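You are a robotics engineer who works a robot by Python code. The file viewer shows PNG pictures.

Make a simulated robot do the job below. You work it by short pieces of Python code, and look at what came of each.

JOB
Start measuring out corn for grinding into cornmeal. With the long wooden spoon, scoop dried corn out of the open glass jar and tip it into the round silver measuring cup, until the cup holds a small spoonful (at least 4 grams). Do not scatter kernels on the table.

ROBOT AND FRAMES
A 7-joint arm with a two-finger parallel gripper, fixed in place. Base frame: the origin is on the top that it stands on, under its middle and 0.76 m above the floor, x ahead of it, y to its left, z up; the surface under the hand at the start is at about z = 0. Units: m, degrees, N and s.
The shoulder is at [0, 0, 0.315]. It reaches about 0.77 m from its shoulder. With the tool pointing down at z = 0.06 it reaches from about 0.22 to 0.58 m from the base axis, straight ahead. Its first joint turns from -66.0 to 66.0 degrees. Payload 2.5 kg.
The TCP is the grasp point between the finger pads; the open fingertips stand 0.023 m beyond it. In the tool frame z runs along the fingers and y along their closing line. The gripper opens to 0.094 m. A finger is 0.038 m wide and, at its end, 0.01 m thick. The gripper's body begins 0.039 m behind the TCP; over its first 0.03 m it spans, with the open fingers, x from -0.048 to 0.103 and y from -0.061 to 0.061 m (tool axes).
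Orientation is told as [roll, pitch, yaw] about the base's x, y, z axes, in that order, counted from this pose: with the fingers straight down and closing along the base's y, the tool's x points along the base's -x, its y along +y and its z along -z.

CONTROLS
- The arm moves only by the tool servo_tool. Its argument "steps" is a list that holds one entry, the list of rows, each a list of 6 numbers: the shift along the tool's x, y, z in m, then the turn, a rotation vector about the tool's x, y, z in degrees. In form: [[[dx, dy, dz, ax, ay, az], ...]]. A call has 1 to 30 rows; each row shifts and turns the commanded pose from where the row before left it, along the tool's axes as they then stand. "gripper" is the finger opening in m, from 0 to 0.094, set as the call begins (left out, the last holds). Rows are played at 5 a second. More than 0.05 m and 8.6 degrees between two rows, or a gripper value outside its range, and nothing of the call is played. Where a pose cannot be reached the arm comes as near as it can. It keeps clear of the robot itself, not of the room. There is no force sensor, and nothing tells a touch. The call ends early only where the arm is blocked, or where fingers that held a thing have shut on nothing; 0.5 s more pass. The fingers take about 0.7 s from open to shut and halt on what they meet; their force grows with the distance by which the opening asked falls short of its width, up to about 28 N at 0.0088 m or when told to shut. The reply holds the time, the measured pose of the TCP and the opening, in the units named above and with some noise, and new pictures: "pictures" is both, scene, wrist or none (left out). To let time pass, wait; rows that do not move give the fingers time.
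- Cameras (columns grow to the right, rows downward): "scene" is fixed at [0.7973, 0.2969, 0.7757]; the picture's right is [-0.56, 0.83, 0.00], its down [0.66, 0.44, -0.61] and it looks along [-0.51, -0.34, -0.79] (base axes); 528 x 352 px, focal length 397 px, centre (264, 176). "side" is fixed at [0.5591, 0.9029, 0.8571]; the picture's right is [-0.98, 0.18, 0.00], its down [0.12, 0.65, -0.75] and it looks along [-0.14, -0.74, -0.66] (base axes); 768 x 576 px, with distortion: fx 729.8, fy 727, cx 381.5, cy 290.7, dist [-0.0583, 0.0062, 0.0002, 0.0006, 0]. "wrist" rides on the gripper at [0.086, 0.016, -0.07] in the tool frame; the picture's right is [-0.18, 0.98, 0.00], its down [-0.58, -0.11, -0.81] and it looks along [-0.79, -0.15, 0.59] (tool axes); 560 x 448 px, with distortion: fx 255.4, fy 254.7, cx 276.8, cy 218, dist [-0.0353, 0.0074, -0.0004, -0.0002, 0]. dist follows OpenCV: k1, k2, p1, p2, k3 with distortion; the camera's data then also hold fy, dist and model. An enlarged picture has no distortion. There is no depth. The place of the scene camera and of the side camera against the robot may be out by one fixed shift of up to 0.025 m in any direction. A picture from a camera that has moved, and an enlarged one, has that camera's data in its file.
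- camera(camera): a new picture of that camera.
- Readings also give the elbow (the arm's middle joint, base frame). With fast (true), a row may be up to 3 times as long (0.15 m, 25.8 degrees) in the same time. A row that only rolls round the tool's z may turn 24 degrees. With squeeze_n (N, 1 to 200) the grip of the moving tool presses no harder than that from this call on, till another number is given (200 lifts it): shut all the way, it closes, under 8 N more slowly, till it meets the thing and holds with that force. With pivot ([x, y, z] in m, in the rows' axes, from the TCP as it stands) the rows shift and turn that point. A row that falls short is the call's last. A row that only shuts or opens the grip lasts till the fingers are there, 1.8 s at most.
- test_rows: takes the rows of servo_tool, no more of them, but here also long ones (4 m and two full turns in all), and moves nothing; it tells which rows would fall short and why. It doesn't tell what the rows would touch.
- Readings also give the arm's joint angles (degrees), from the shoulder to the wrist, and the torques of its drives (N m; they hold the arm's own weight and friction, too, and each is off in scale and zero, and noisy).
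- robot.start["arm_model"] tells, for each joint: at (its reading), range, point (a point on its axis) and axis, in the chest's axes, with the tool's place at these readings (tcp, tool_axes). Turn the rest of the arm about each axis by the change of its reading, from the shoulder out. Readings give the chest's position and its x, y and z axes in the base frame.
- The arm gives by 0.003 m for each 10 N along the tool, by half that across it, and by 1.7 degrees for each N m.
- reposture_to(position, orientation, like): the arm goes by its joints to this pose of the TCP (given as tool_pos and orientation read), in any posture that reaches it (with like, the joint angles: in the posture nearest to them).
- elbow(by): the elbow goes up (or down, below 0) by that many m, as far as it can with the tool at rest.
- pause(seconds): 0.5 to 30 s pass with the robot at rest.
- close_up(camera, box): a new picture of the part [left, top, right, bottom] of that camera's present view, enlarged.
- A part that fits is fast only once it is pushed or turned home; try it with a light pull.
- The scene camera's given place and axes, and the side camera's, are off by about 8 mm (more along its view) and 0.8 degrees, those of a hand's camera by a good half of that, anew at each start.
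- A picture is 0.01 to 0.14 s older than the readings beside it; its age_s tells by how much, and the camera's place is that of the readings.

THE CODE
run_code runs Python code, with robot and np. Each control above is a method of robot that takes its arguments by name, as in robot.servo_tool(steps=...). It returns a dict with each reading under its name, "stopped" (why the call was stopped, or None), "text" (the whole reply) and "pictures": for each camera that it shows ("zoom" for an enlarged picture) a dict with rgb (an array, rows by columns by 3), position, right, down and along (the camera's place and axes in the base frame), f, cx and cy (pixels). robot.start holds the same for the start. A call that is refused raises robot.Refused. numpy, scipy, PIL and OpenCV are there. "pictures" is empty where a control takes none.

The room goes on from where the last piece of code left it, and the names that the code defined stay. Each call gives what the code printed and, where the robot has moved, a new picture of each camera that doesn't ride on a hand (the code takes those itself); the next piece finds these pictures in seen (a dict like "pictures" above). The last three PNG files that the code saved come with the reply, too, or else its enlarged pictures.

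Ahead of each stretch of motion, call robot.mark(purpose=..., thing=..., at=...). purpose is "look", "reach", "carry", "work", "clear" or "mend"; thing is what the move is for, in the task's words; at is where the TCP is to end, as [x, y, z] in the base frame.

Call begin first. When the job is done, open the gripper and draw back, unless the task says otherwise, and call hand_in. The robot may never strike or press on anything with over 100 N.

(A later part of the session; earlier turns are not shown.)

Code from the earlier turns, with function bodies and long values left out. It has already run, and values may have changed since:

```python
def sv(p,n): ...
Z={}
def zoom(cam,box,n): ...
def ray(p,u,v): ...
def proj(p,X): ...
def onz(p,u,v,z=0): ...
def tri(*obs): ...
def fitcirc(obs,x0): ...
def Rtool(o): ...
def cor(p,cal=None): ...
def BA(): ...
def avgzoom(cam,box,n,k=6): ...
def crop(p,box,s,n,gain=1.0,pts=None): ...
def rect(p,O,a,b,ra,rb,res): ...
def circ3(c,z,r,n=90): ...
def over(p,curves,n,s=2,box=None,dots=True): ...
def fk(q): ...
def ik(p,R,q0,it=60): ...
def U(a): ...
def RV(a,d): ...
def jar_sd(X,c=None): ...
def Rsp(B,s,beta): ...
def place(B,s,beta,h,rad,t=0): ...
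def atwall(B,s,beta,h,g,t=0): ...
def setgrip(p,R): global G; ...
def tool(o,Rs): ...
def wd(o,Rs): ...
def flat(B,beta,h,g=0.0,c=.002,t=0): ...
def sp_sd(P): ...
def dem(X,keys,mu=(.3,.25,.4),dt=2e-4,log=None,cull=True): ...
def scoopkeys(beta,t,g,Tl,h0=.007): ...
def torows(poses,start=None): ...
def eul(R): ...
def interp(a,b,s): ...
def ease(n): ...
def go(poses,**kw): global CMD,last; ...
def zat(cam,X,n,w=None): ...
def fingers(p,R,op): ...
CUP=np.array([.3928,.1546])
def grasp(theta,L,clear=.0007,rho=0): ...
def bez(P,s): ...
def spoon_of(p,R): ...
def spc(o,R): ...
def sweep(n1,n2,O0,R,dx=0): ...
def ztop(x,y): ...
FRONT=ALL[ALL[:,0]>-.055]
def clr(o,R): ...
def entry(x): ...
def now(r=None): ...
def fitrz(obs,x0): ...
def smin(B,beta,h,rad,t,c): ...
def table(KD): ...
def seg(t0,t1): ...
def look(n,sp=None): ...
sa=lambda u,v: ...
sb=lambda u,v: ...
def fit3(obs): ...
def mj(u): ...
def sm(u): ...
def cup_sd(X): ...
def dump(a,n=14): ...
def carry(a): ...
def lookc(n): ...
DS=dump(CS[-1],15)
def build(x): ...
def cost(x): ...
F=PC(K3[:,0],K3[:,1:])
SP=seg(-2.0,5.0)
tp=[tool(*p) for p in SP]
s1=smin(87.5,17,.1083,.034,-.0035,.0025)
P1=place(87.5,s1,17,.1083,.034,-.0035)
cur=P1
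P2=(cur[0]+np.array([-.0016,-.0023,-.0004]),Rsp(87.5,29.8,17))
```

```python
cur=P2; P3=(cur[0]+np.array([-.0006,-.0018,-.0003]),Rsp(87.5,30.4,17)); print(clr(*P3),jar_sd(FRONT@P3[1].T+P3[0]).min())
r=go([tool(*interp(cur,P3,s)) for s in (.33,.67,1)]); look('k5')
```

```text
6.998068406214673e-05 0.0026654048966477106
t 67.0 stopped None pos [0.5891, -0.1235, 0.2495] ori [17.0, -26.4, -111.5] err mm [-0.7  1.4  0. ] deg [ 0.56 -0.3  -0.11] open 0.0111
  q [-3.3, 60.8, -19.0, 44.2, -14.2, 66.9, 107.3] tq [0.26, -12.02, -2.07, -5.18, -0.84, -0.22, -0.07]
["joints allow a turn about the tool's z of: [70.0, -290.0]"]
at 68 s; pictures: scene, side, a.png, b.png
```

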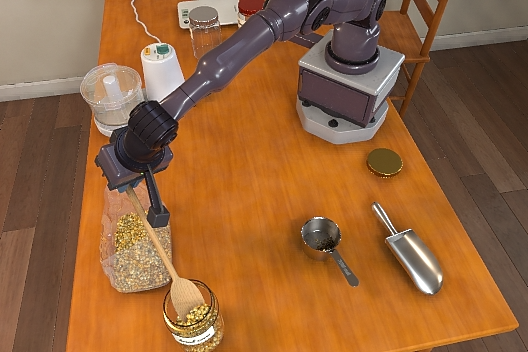

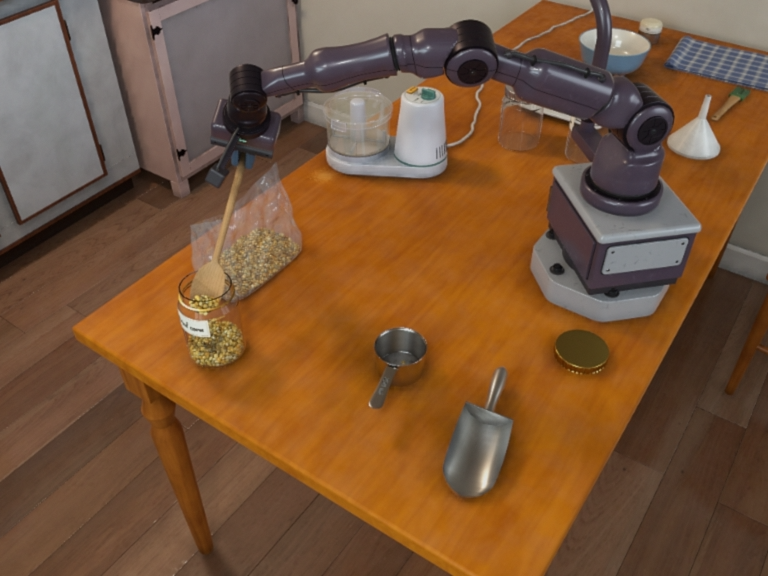

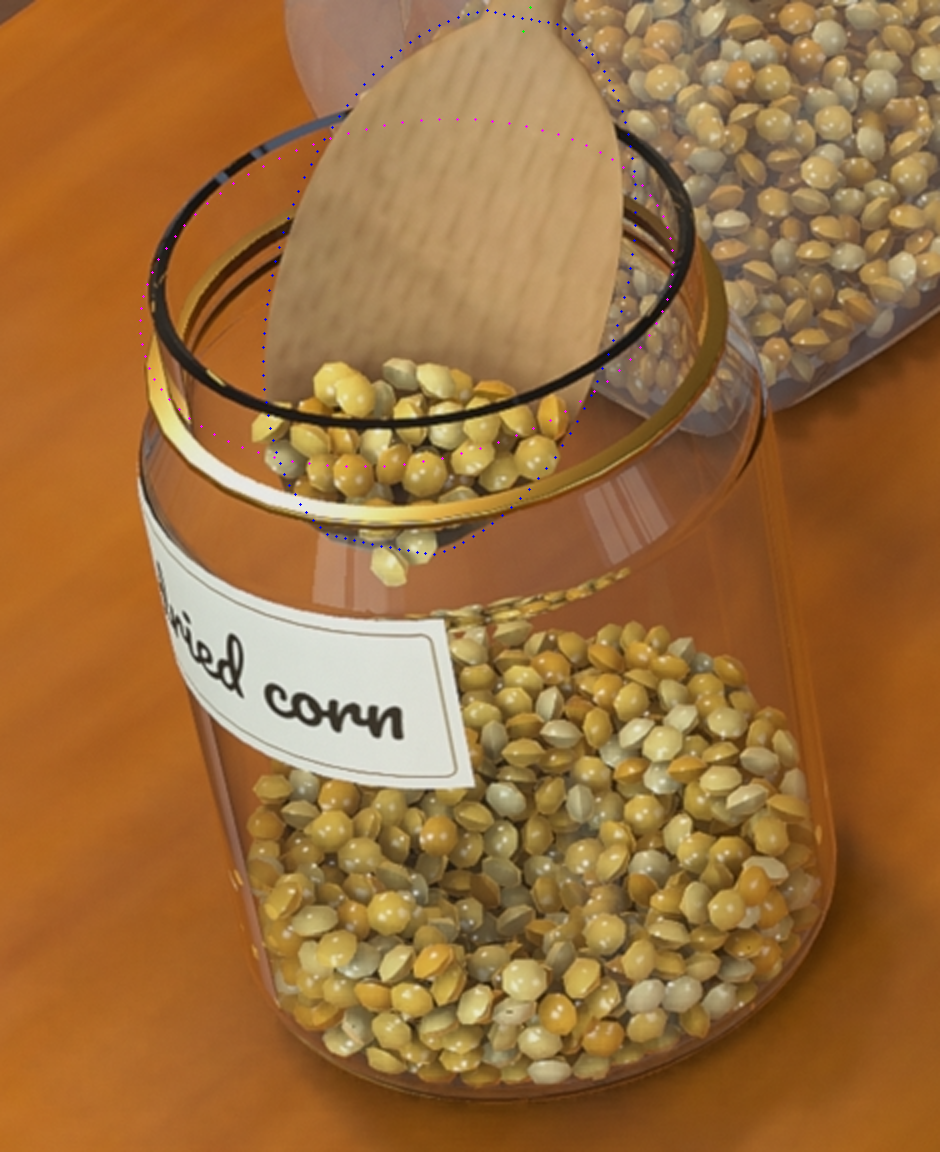

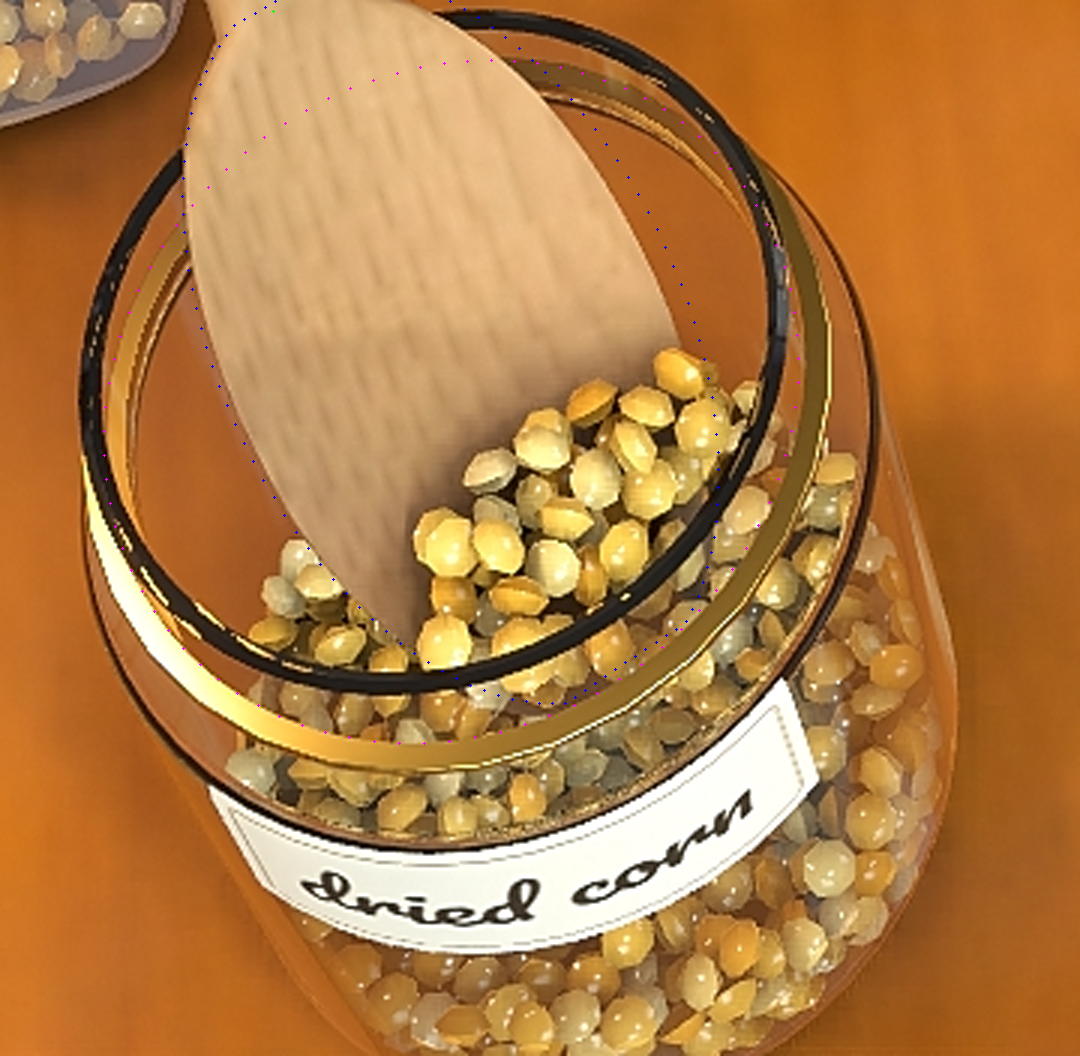

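```python
look('k6'); crop(Z['k6_side'],[230,130,480,320],4,'c.png',1.3)
```

```text
at 68 s; pictures: a.png, b.png, c.png
```

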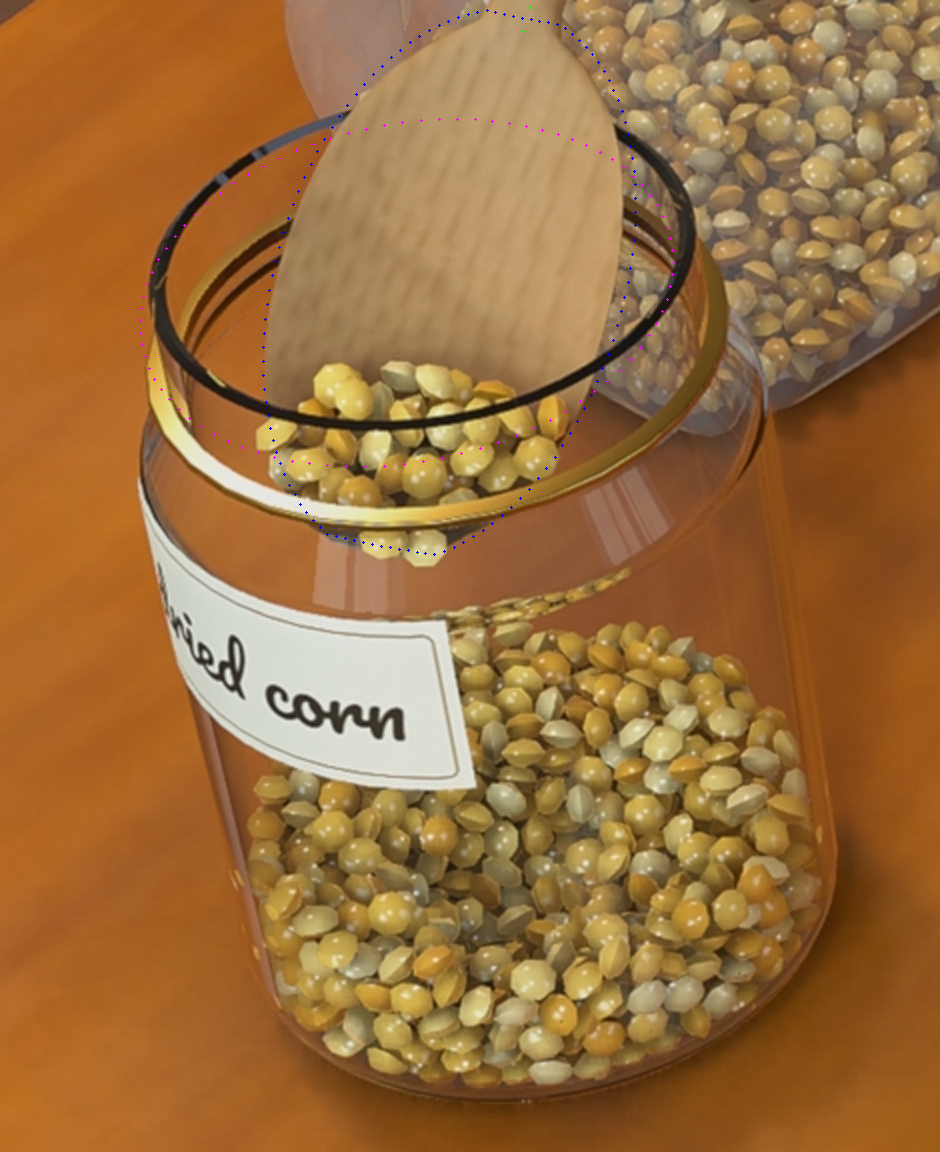

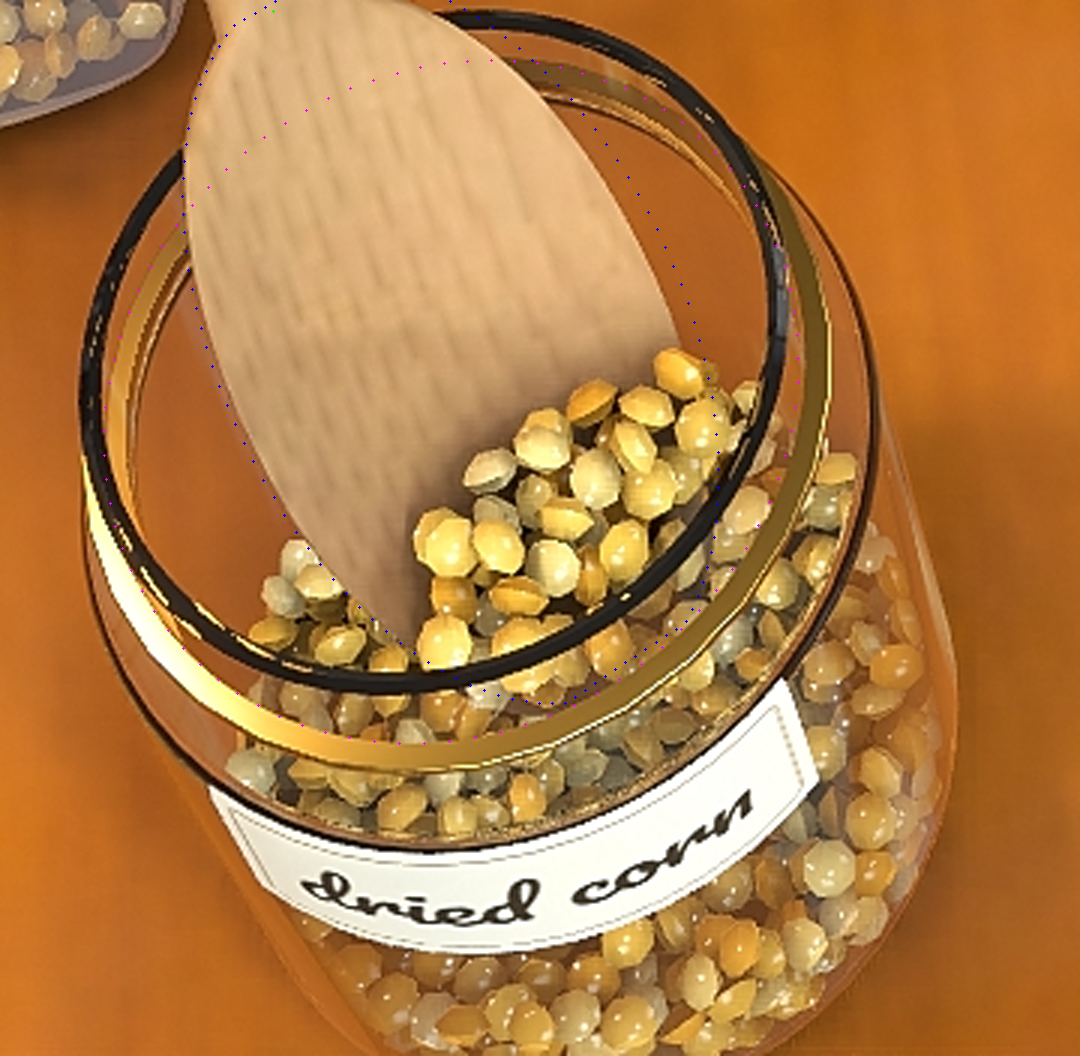

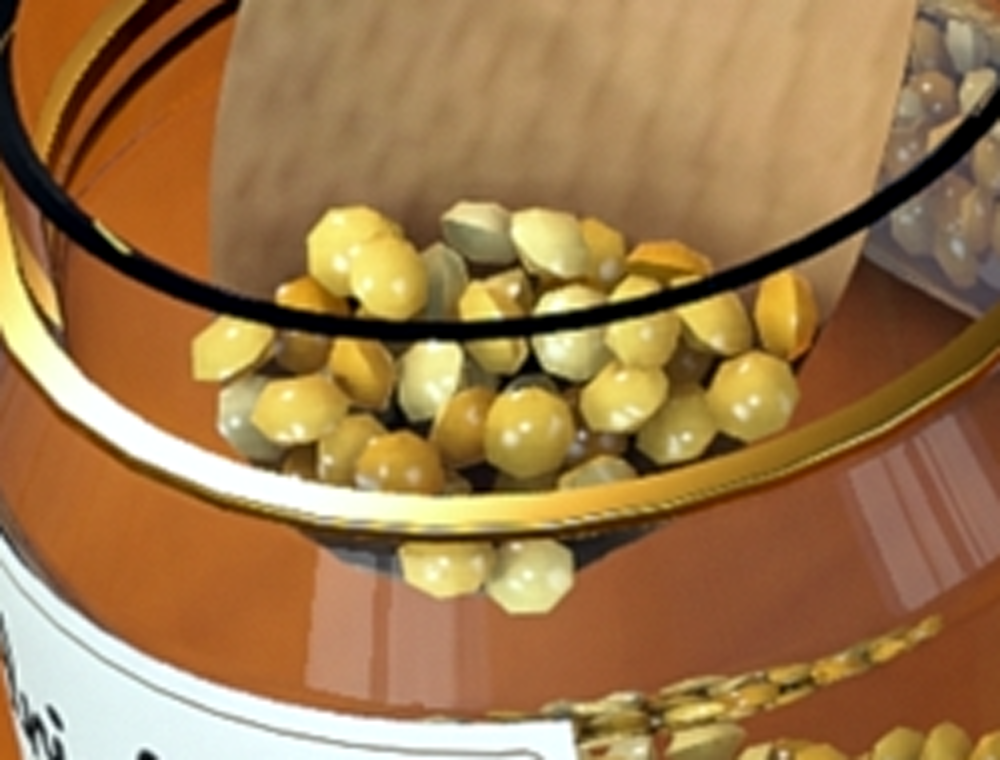

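```python
cur=P3; P4=(cur[0]+np.array([0,0.0003,.002]),P3[1]); print(clr(*P4))
r=go([tool(*interp(cur,P4,s)) for s in (.33,.67,1)]); look('k7')
```

```text
0.0014435973687258474
t 69.2 stopped None pos [0.5893, -0.124, 0.2514] ori [16.9, -26.6, -111.6] err mm [-0.5  0.6 -0.1] deg [ 0.41 -0.14 -0.26] open 0.0111
  q [-3.3, 60.9, -19.0, 43.9, -14.3, 67.3, 107.3] tq [0.07, -12.34, -2.34, -5.95, -0.78, -0.08, 0.0]
["joints allow a turn about the tool's z of: [70.0, -290.0]"]
at 70 s; pictures: scene, side, a.png, b.png
```

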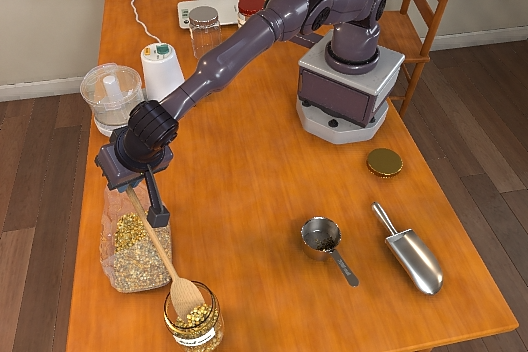

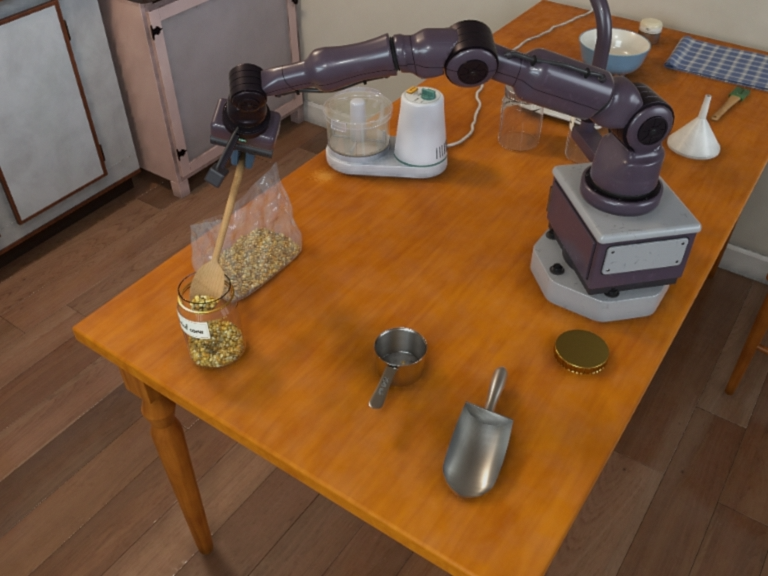

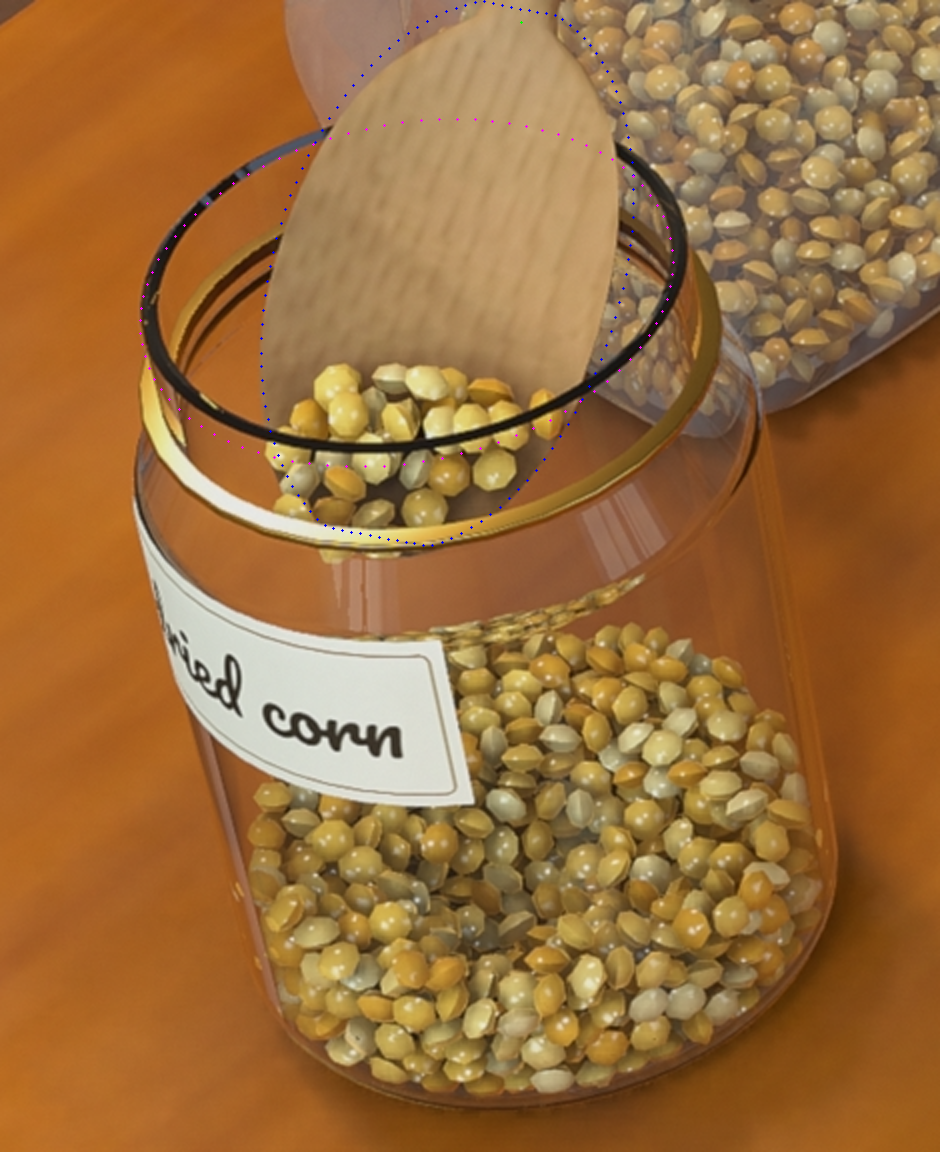

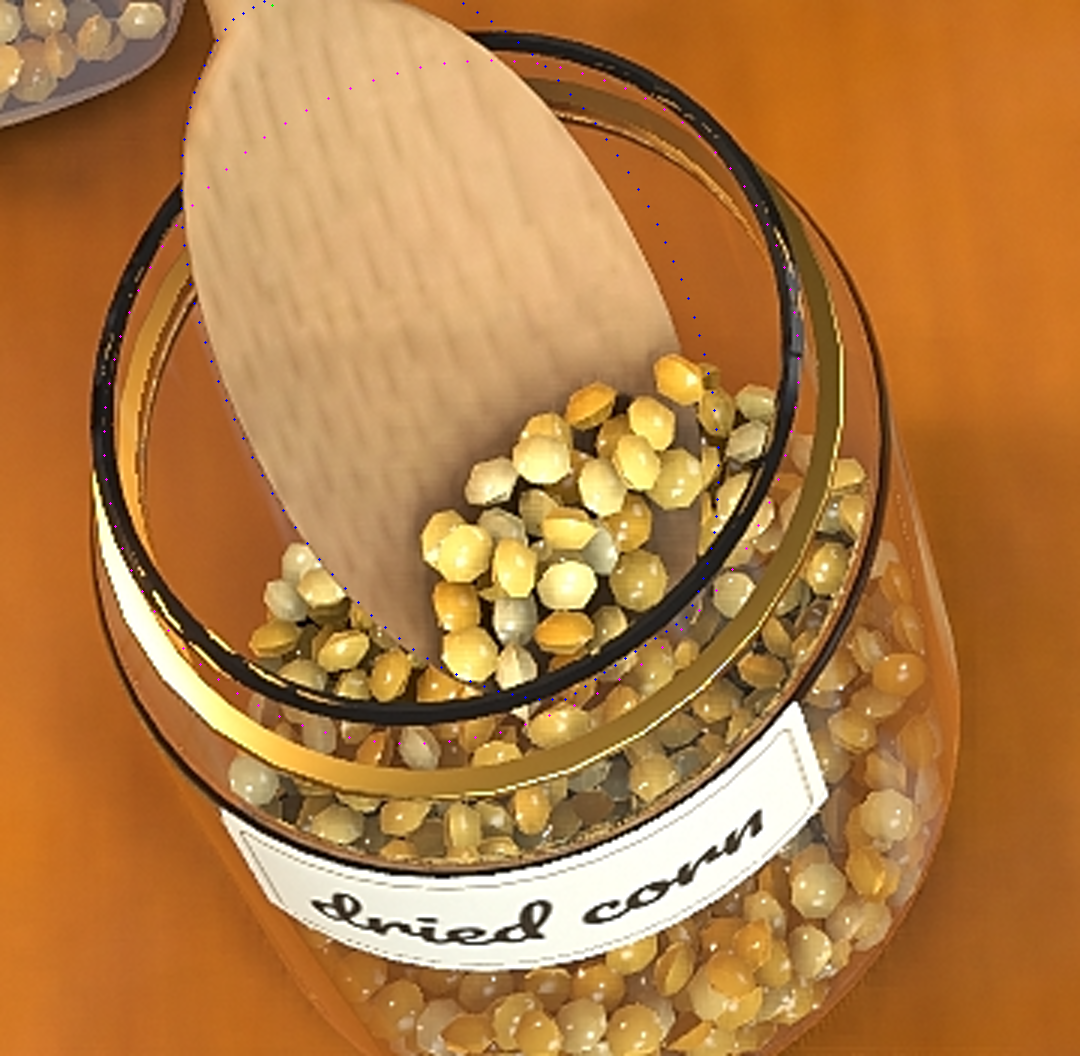

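```python
def params(o,B,s,be):
    o0,_=place(B,s,be,0,0,0); d=o-o0; return d[2],d@U(B),d@U(B+90)
h0,r0,t0=params(P4[0],87.5,30.4,17); print(h0,r0,t0)
PS=[]
for B,be,h,rad,t,c in [(87.5,17,h0+.002,r0+.0002,t0,.0027),(87.3,17,h0+.0045,r0+.0004,t0-.0003,.0036),(87,17,h0+.007,r0+.0004,t0-.0006,.004),(86.8,17,h0+.0095,r0+.0004,t0-.001,.004)]:
    s=min(30.4,smin(B,be,h,rad,t,c)); PS.append(place(B,s,be,h,rad,t)); print(round(s,1),round(clr(*PS[-1])*1e3,1),PS[-1][0])
robot.mark(purpose='work',thing='lift the spoonful of dried corn out of the jar',at=[float(v) for v in tool(*PS[-1])[0]])
r=go([tool(*p) for p in PS]); look('k8')
```

```text
0.10954835674570998 0.030093200555924158 -0.0014678475845080624
30.3 2.7 [0.679  0.0873 0.1122]
28.5 3.5 [0.6794 0.0874 0.1146]
25.9 3.9 [0.6799 0.0874 0.117 ]
22.8 4.0 [0.6804 0.0873 0.1194]
t 71.6 stopped None pos [0.5856, -0.1399, 0.2302] ori [14.3, -19.4, -111.2] err mm [-2.1  0.1 -0.9] deg [ 0.43 -0.14 -0.19] open 0.0111
  q [1.7, 61.2, -15.0, 44.5, -9.4, 65.3, 104.0] tq [-0.2, -12.33, -1.82, -5.4, -0.81, -0.26, -0.06]
["joints allow a turn about the tool's z of: [80.0, -290.0]"]
at 72 s; pictures: scene, side, a.png, b.png
```

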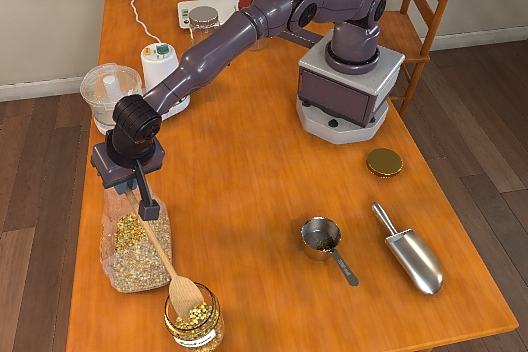

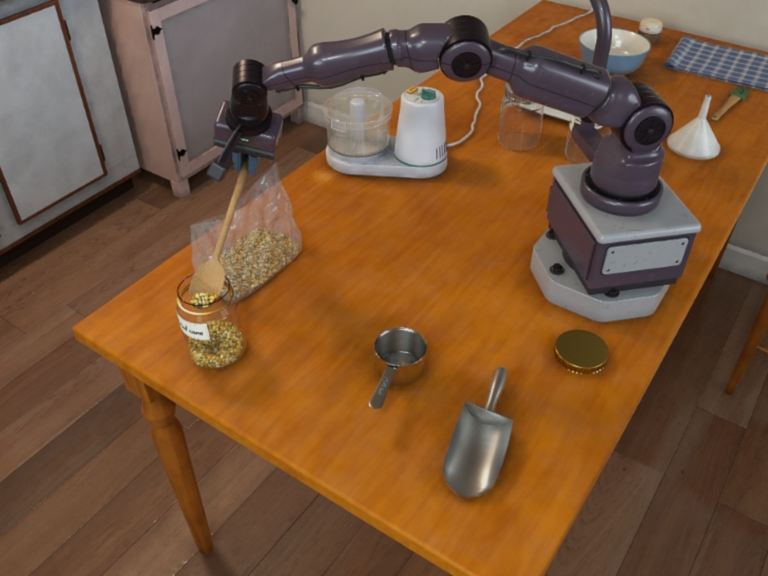

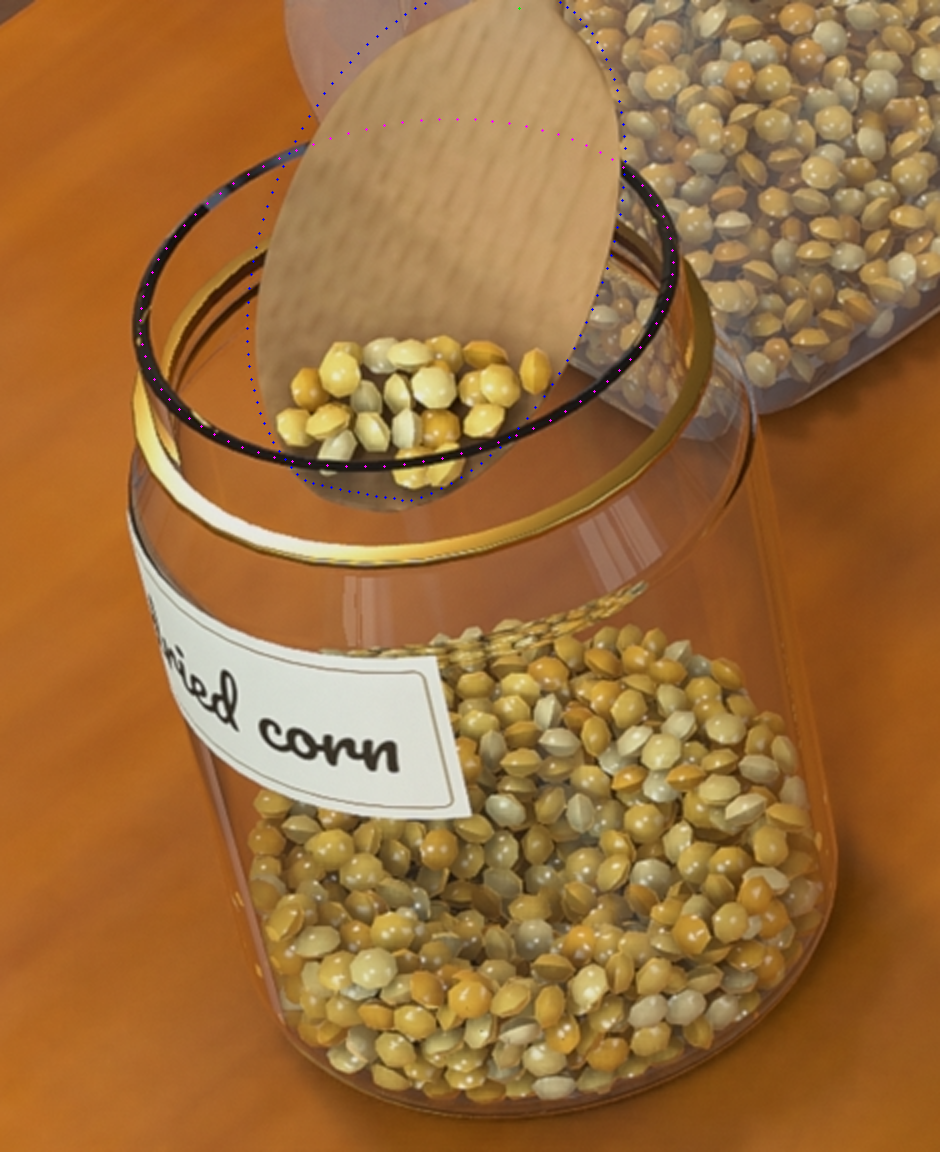

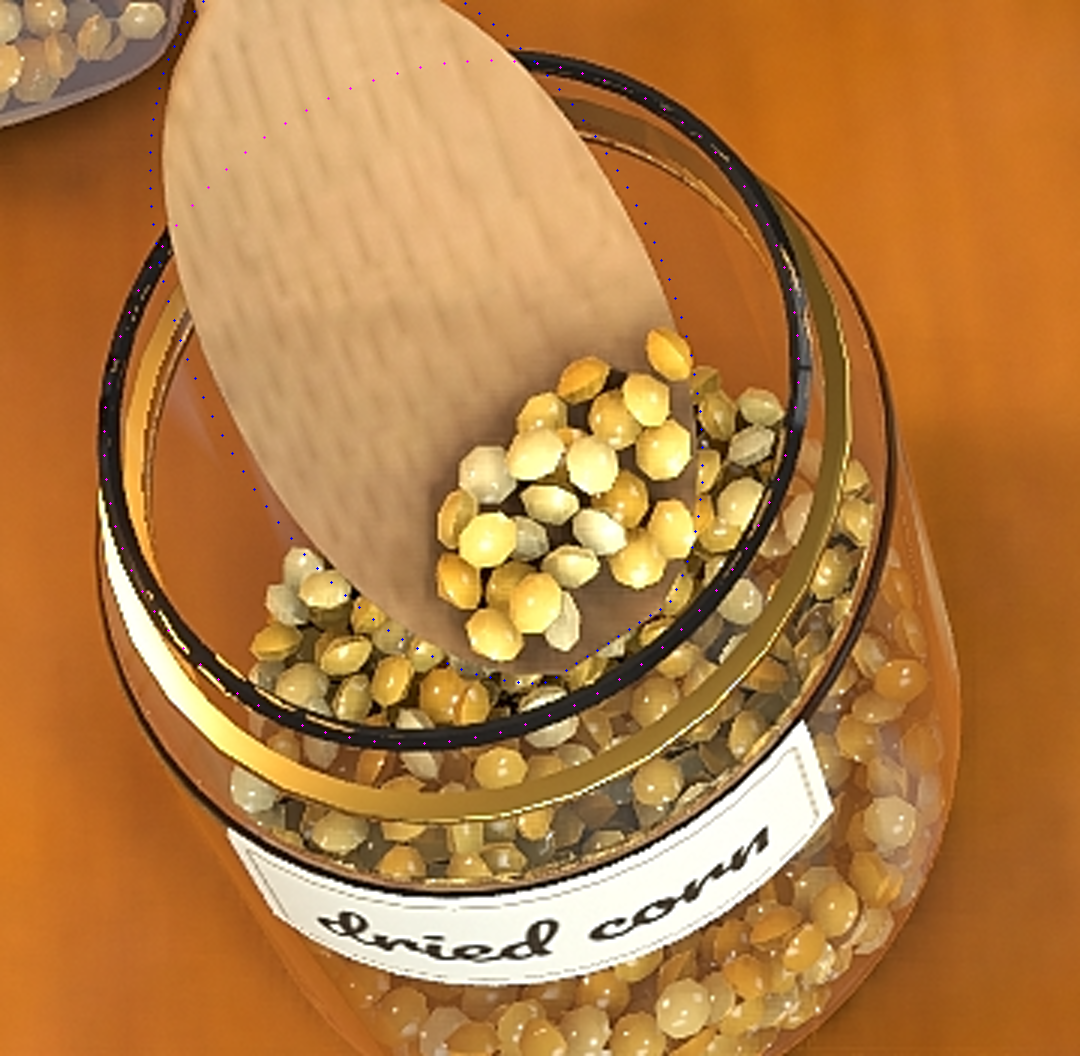

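```python
CS=carry(PS[-1]); tp=[tool(*p) for p in CS]; cl=[round(clr(*p)*1e3,1) for p in CS[:10]]; print(cl,[p[0][2].round(3) for p in tp[:14]])
txt=robot.test_rows(steps=[torows([tool(*p) for p in CS[1::2]+DS])])['text']; print(txt)
if min(cl)>3.9 and txt=='every row is in reach':
    robot.mark(purpose='carry',thing='spoonful of dried corn to the round silver measuring cup',at=[float(v) for v in tp[-1][0]])
    r=go(tp); lookc('c4')
```

```text
[np.float64(5.4), np.float64(7.6), np.float64(10.7), np.float64(20.7), np.float64(32.6), np.float64(41.5), np.float64(48.9), np.float64(54.1), np.float64(55.7), np.float64(55.6)] [np.float64(0.23), np.float64(0.228), np.float64(0.224), np.float64(0.219), np.float64(0.214), np.float64(0.208), np.float64(0.203), np.float64(0.2), np.float64(0.199), np.float64(0.199), np.float64(0.199), np.float64(0.199), np.float64(0.199), np.float64(0.199)]
every row is in reach
t 77.7 stopped None pos [0.3247, -0.089, 0.089] ori [7.4, 1.0, -104.8] err mm [-1.8 -0.4 -0.6] deg [ 0.04  0.09 -0.06] open 0.0111
  q [15.8, 37.0, 0.0, 126.3, 7.0, 9.4, 82.2] tq [-0.53, -7.52, -0.48, -2.67, -0.08, -0.41, 0.06]
["joints allow a turn about the tool's z of: [150.0, -330.0]"]
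at 78 s; pictures: scene, side, a.png, b.png
```

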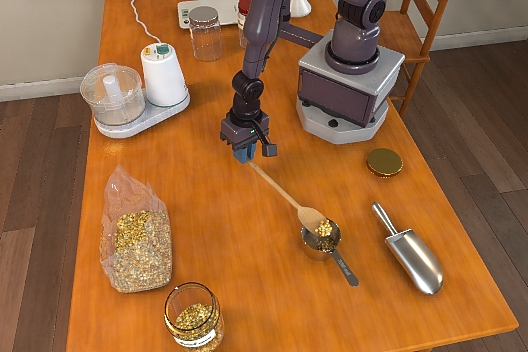

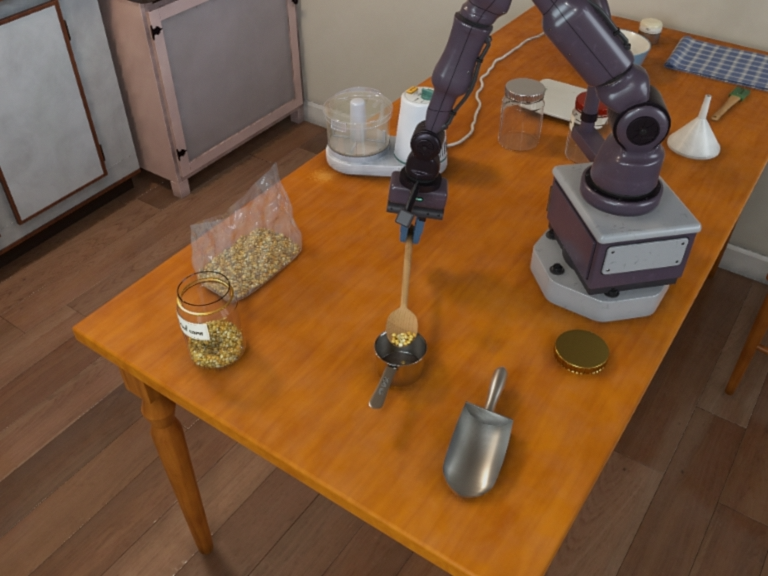

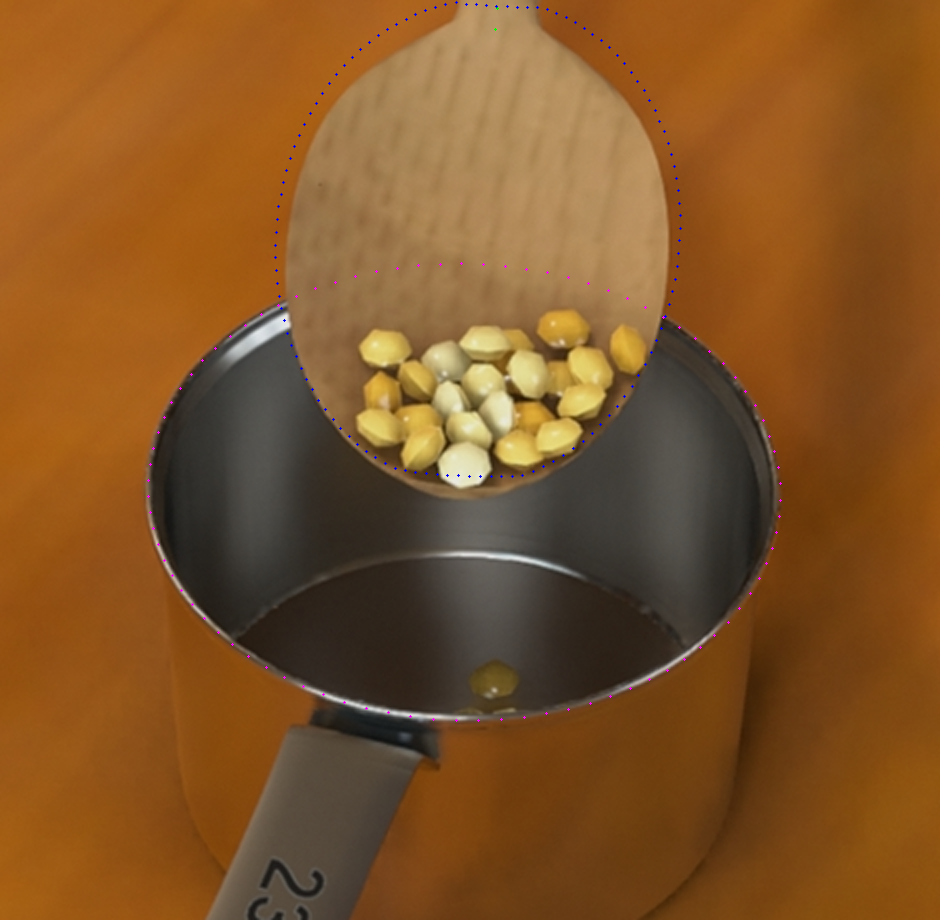

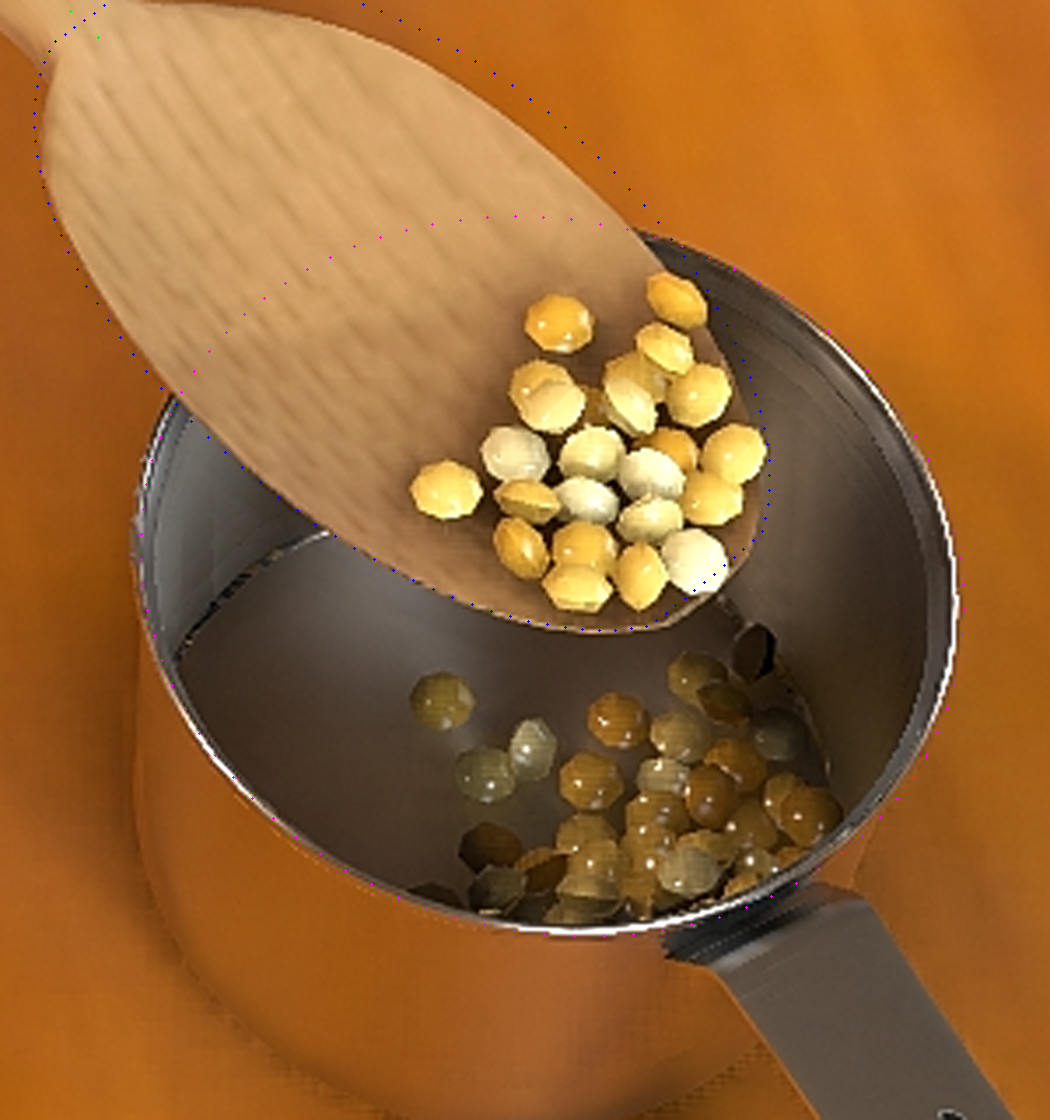

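```python
tp=[tool(*p) for p in DS]
robot.mark(purpose='work',thing='tip the dried corn into the round silver measuring cup',at=[float(v) for v in tp[-1][0]])
r=go(tp)
crop(zat('scene',np.r_[CUP,.03],'c5_scene'),[130,40,400,310],4,'a.png')
crop(Z['c4_scene'],[220,80,340,195],9,'b.png'); crop(Z['c1_scene'],[195,60,340,200],7.5,'c.png')
q=cor(Z['c4_scene']); print('mm/px',((np.r_[CUP,.07]-q['position'])@q['along'])/q['f']*1e3)
```

```text
t 81.2 stopped None pos [0.3507, 0.0085, 0.2492] ori [7.2, -49.9, -104.6] err mm [-2.  -0.8  1. ] deg [ 0.11 -0.04  0.01] open 0.0111
  q [-52.9, 35.7, -40.2, 109.2, -27.1, 64.6, 132.6] tq [-0.96, -6.62, -2.9, -3.94, -0.77, 0.26, 0.01]
["joints allow a turn about the tool's z of: [50.0, -330.0]"]
mm/px 0.3333812214290055
at 81 s; pictures: scene, side, a.png, b.png, c.png
```

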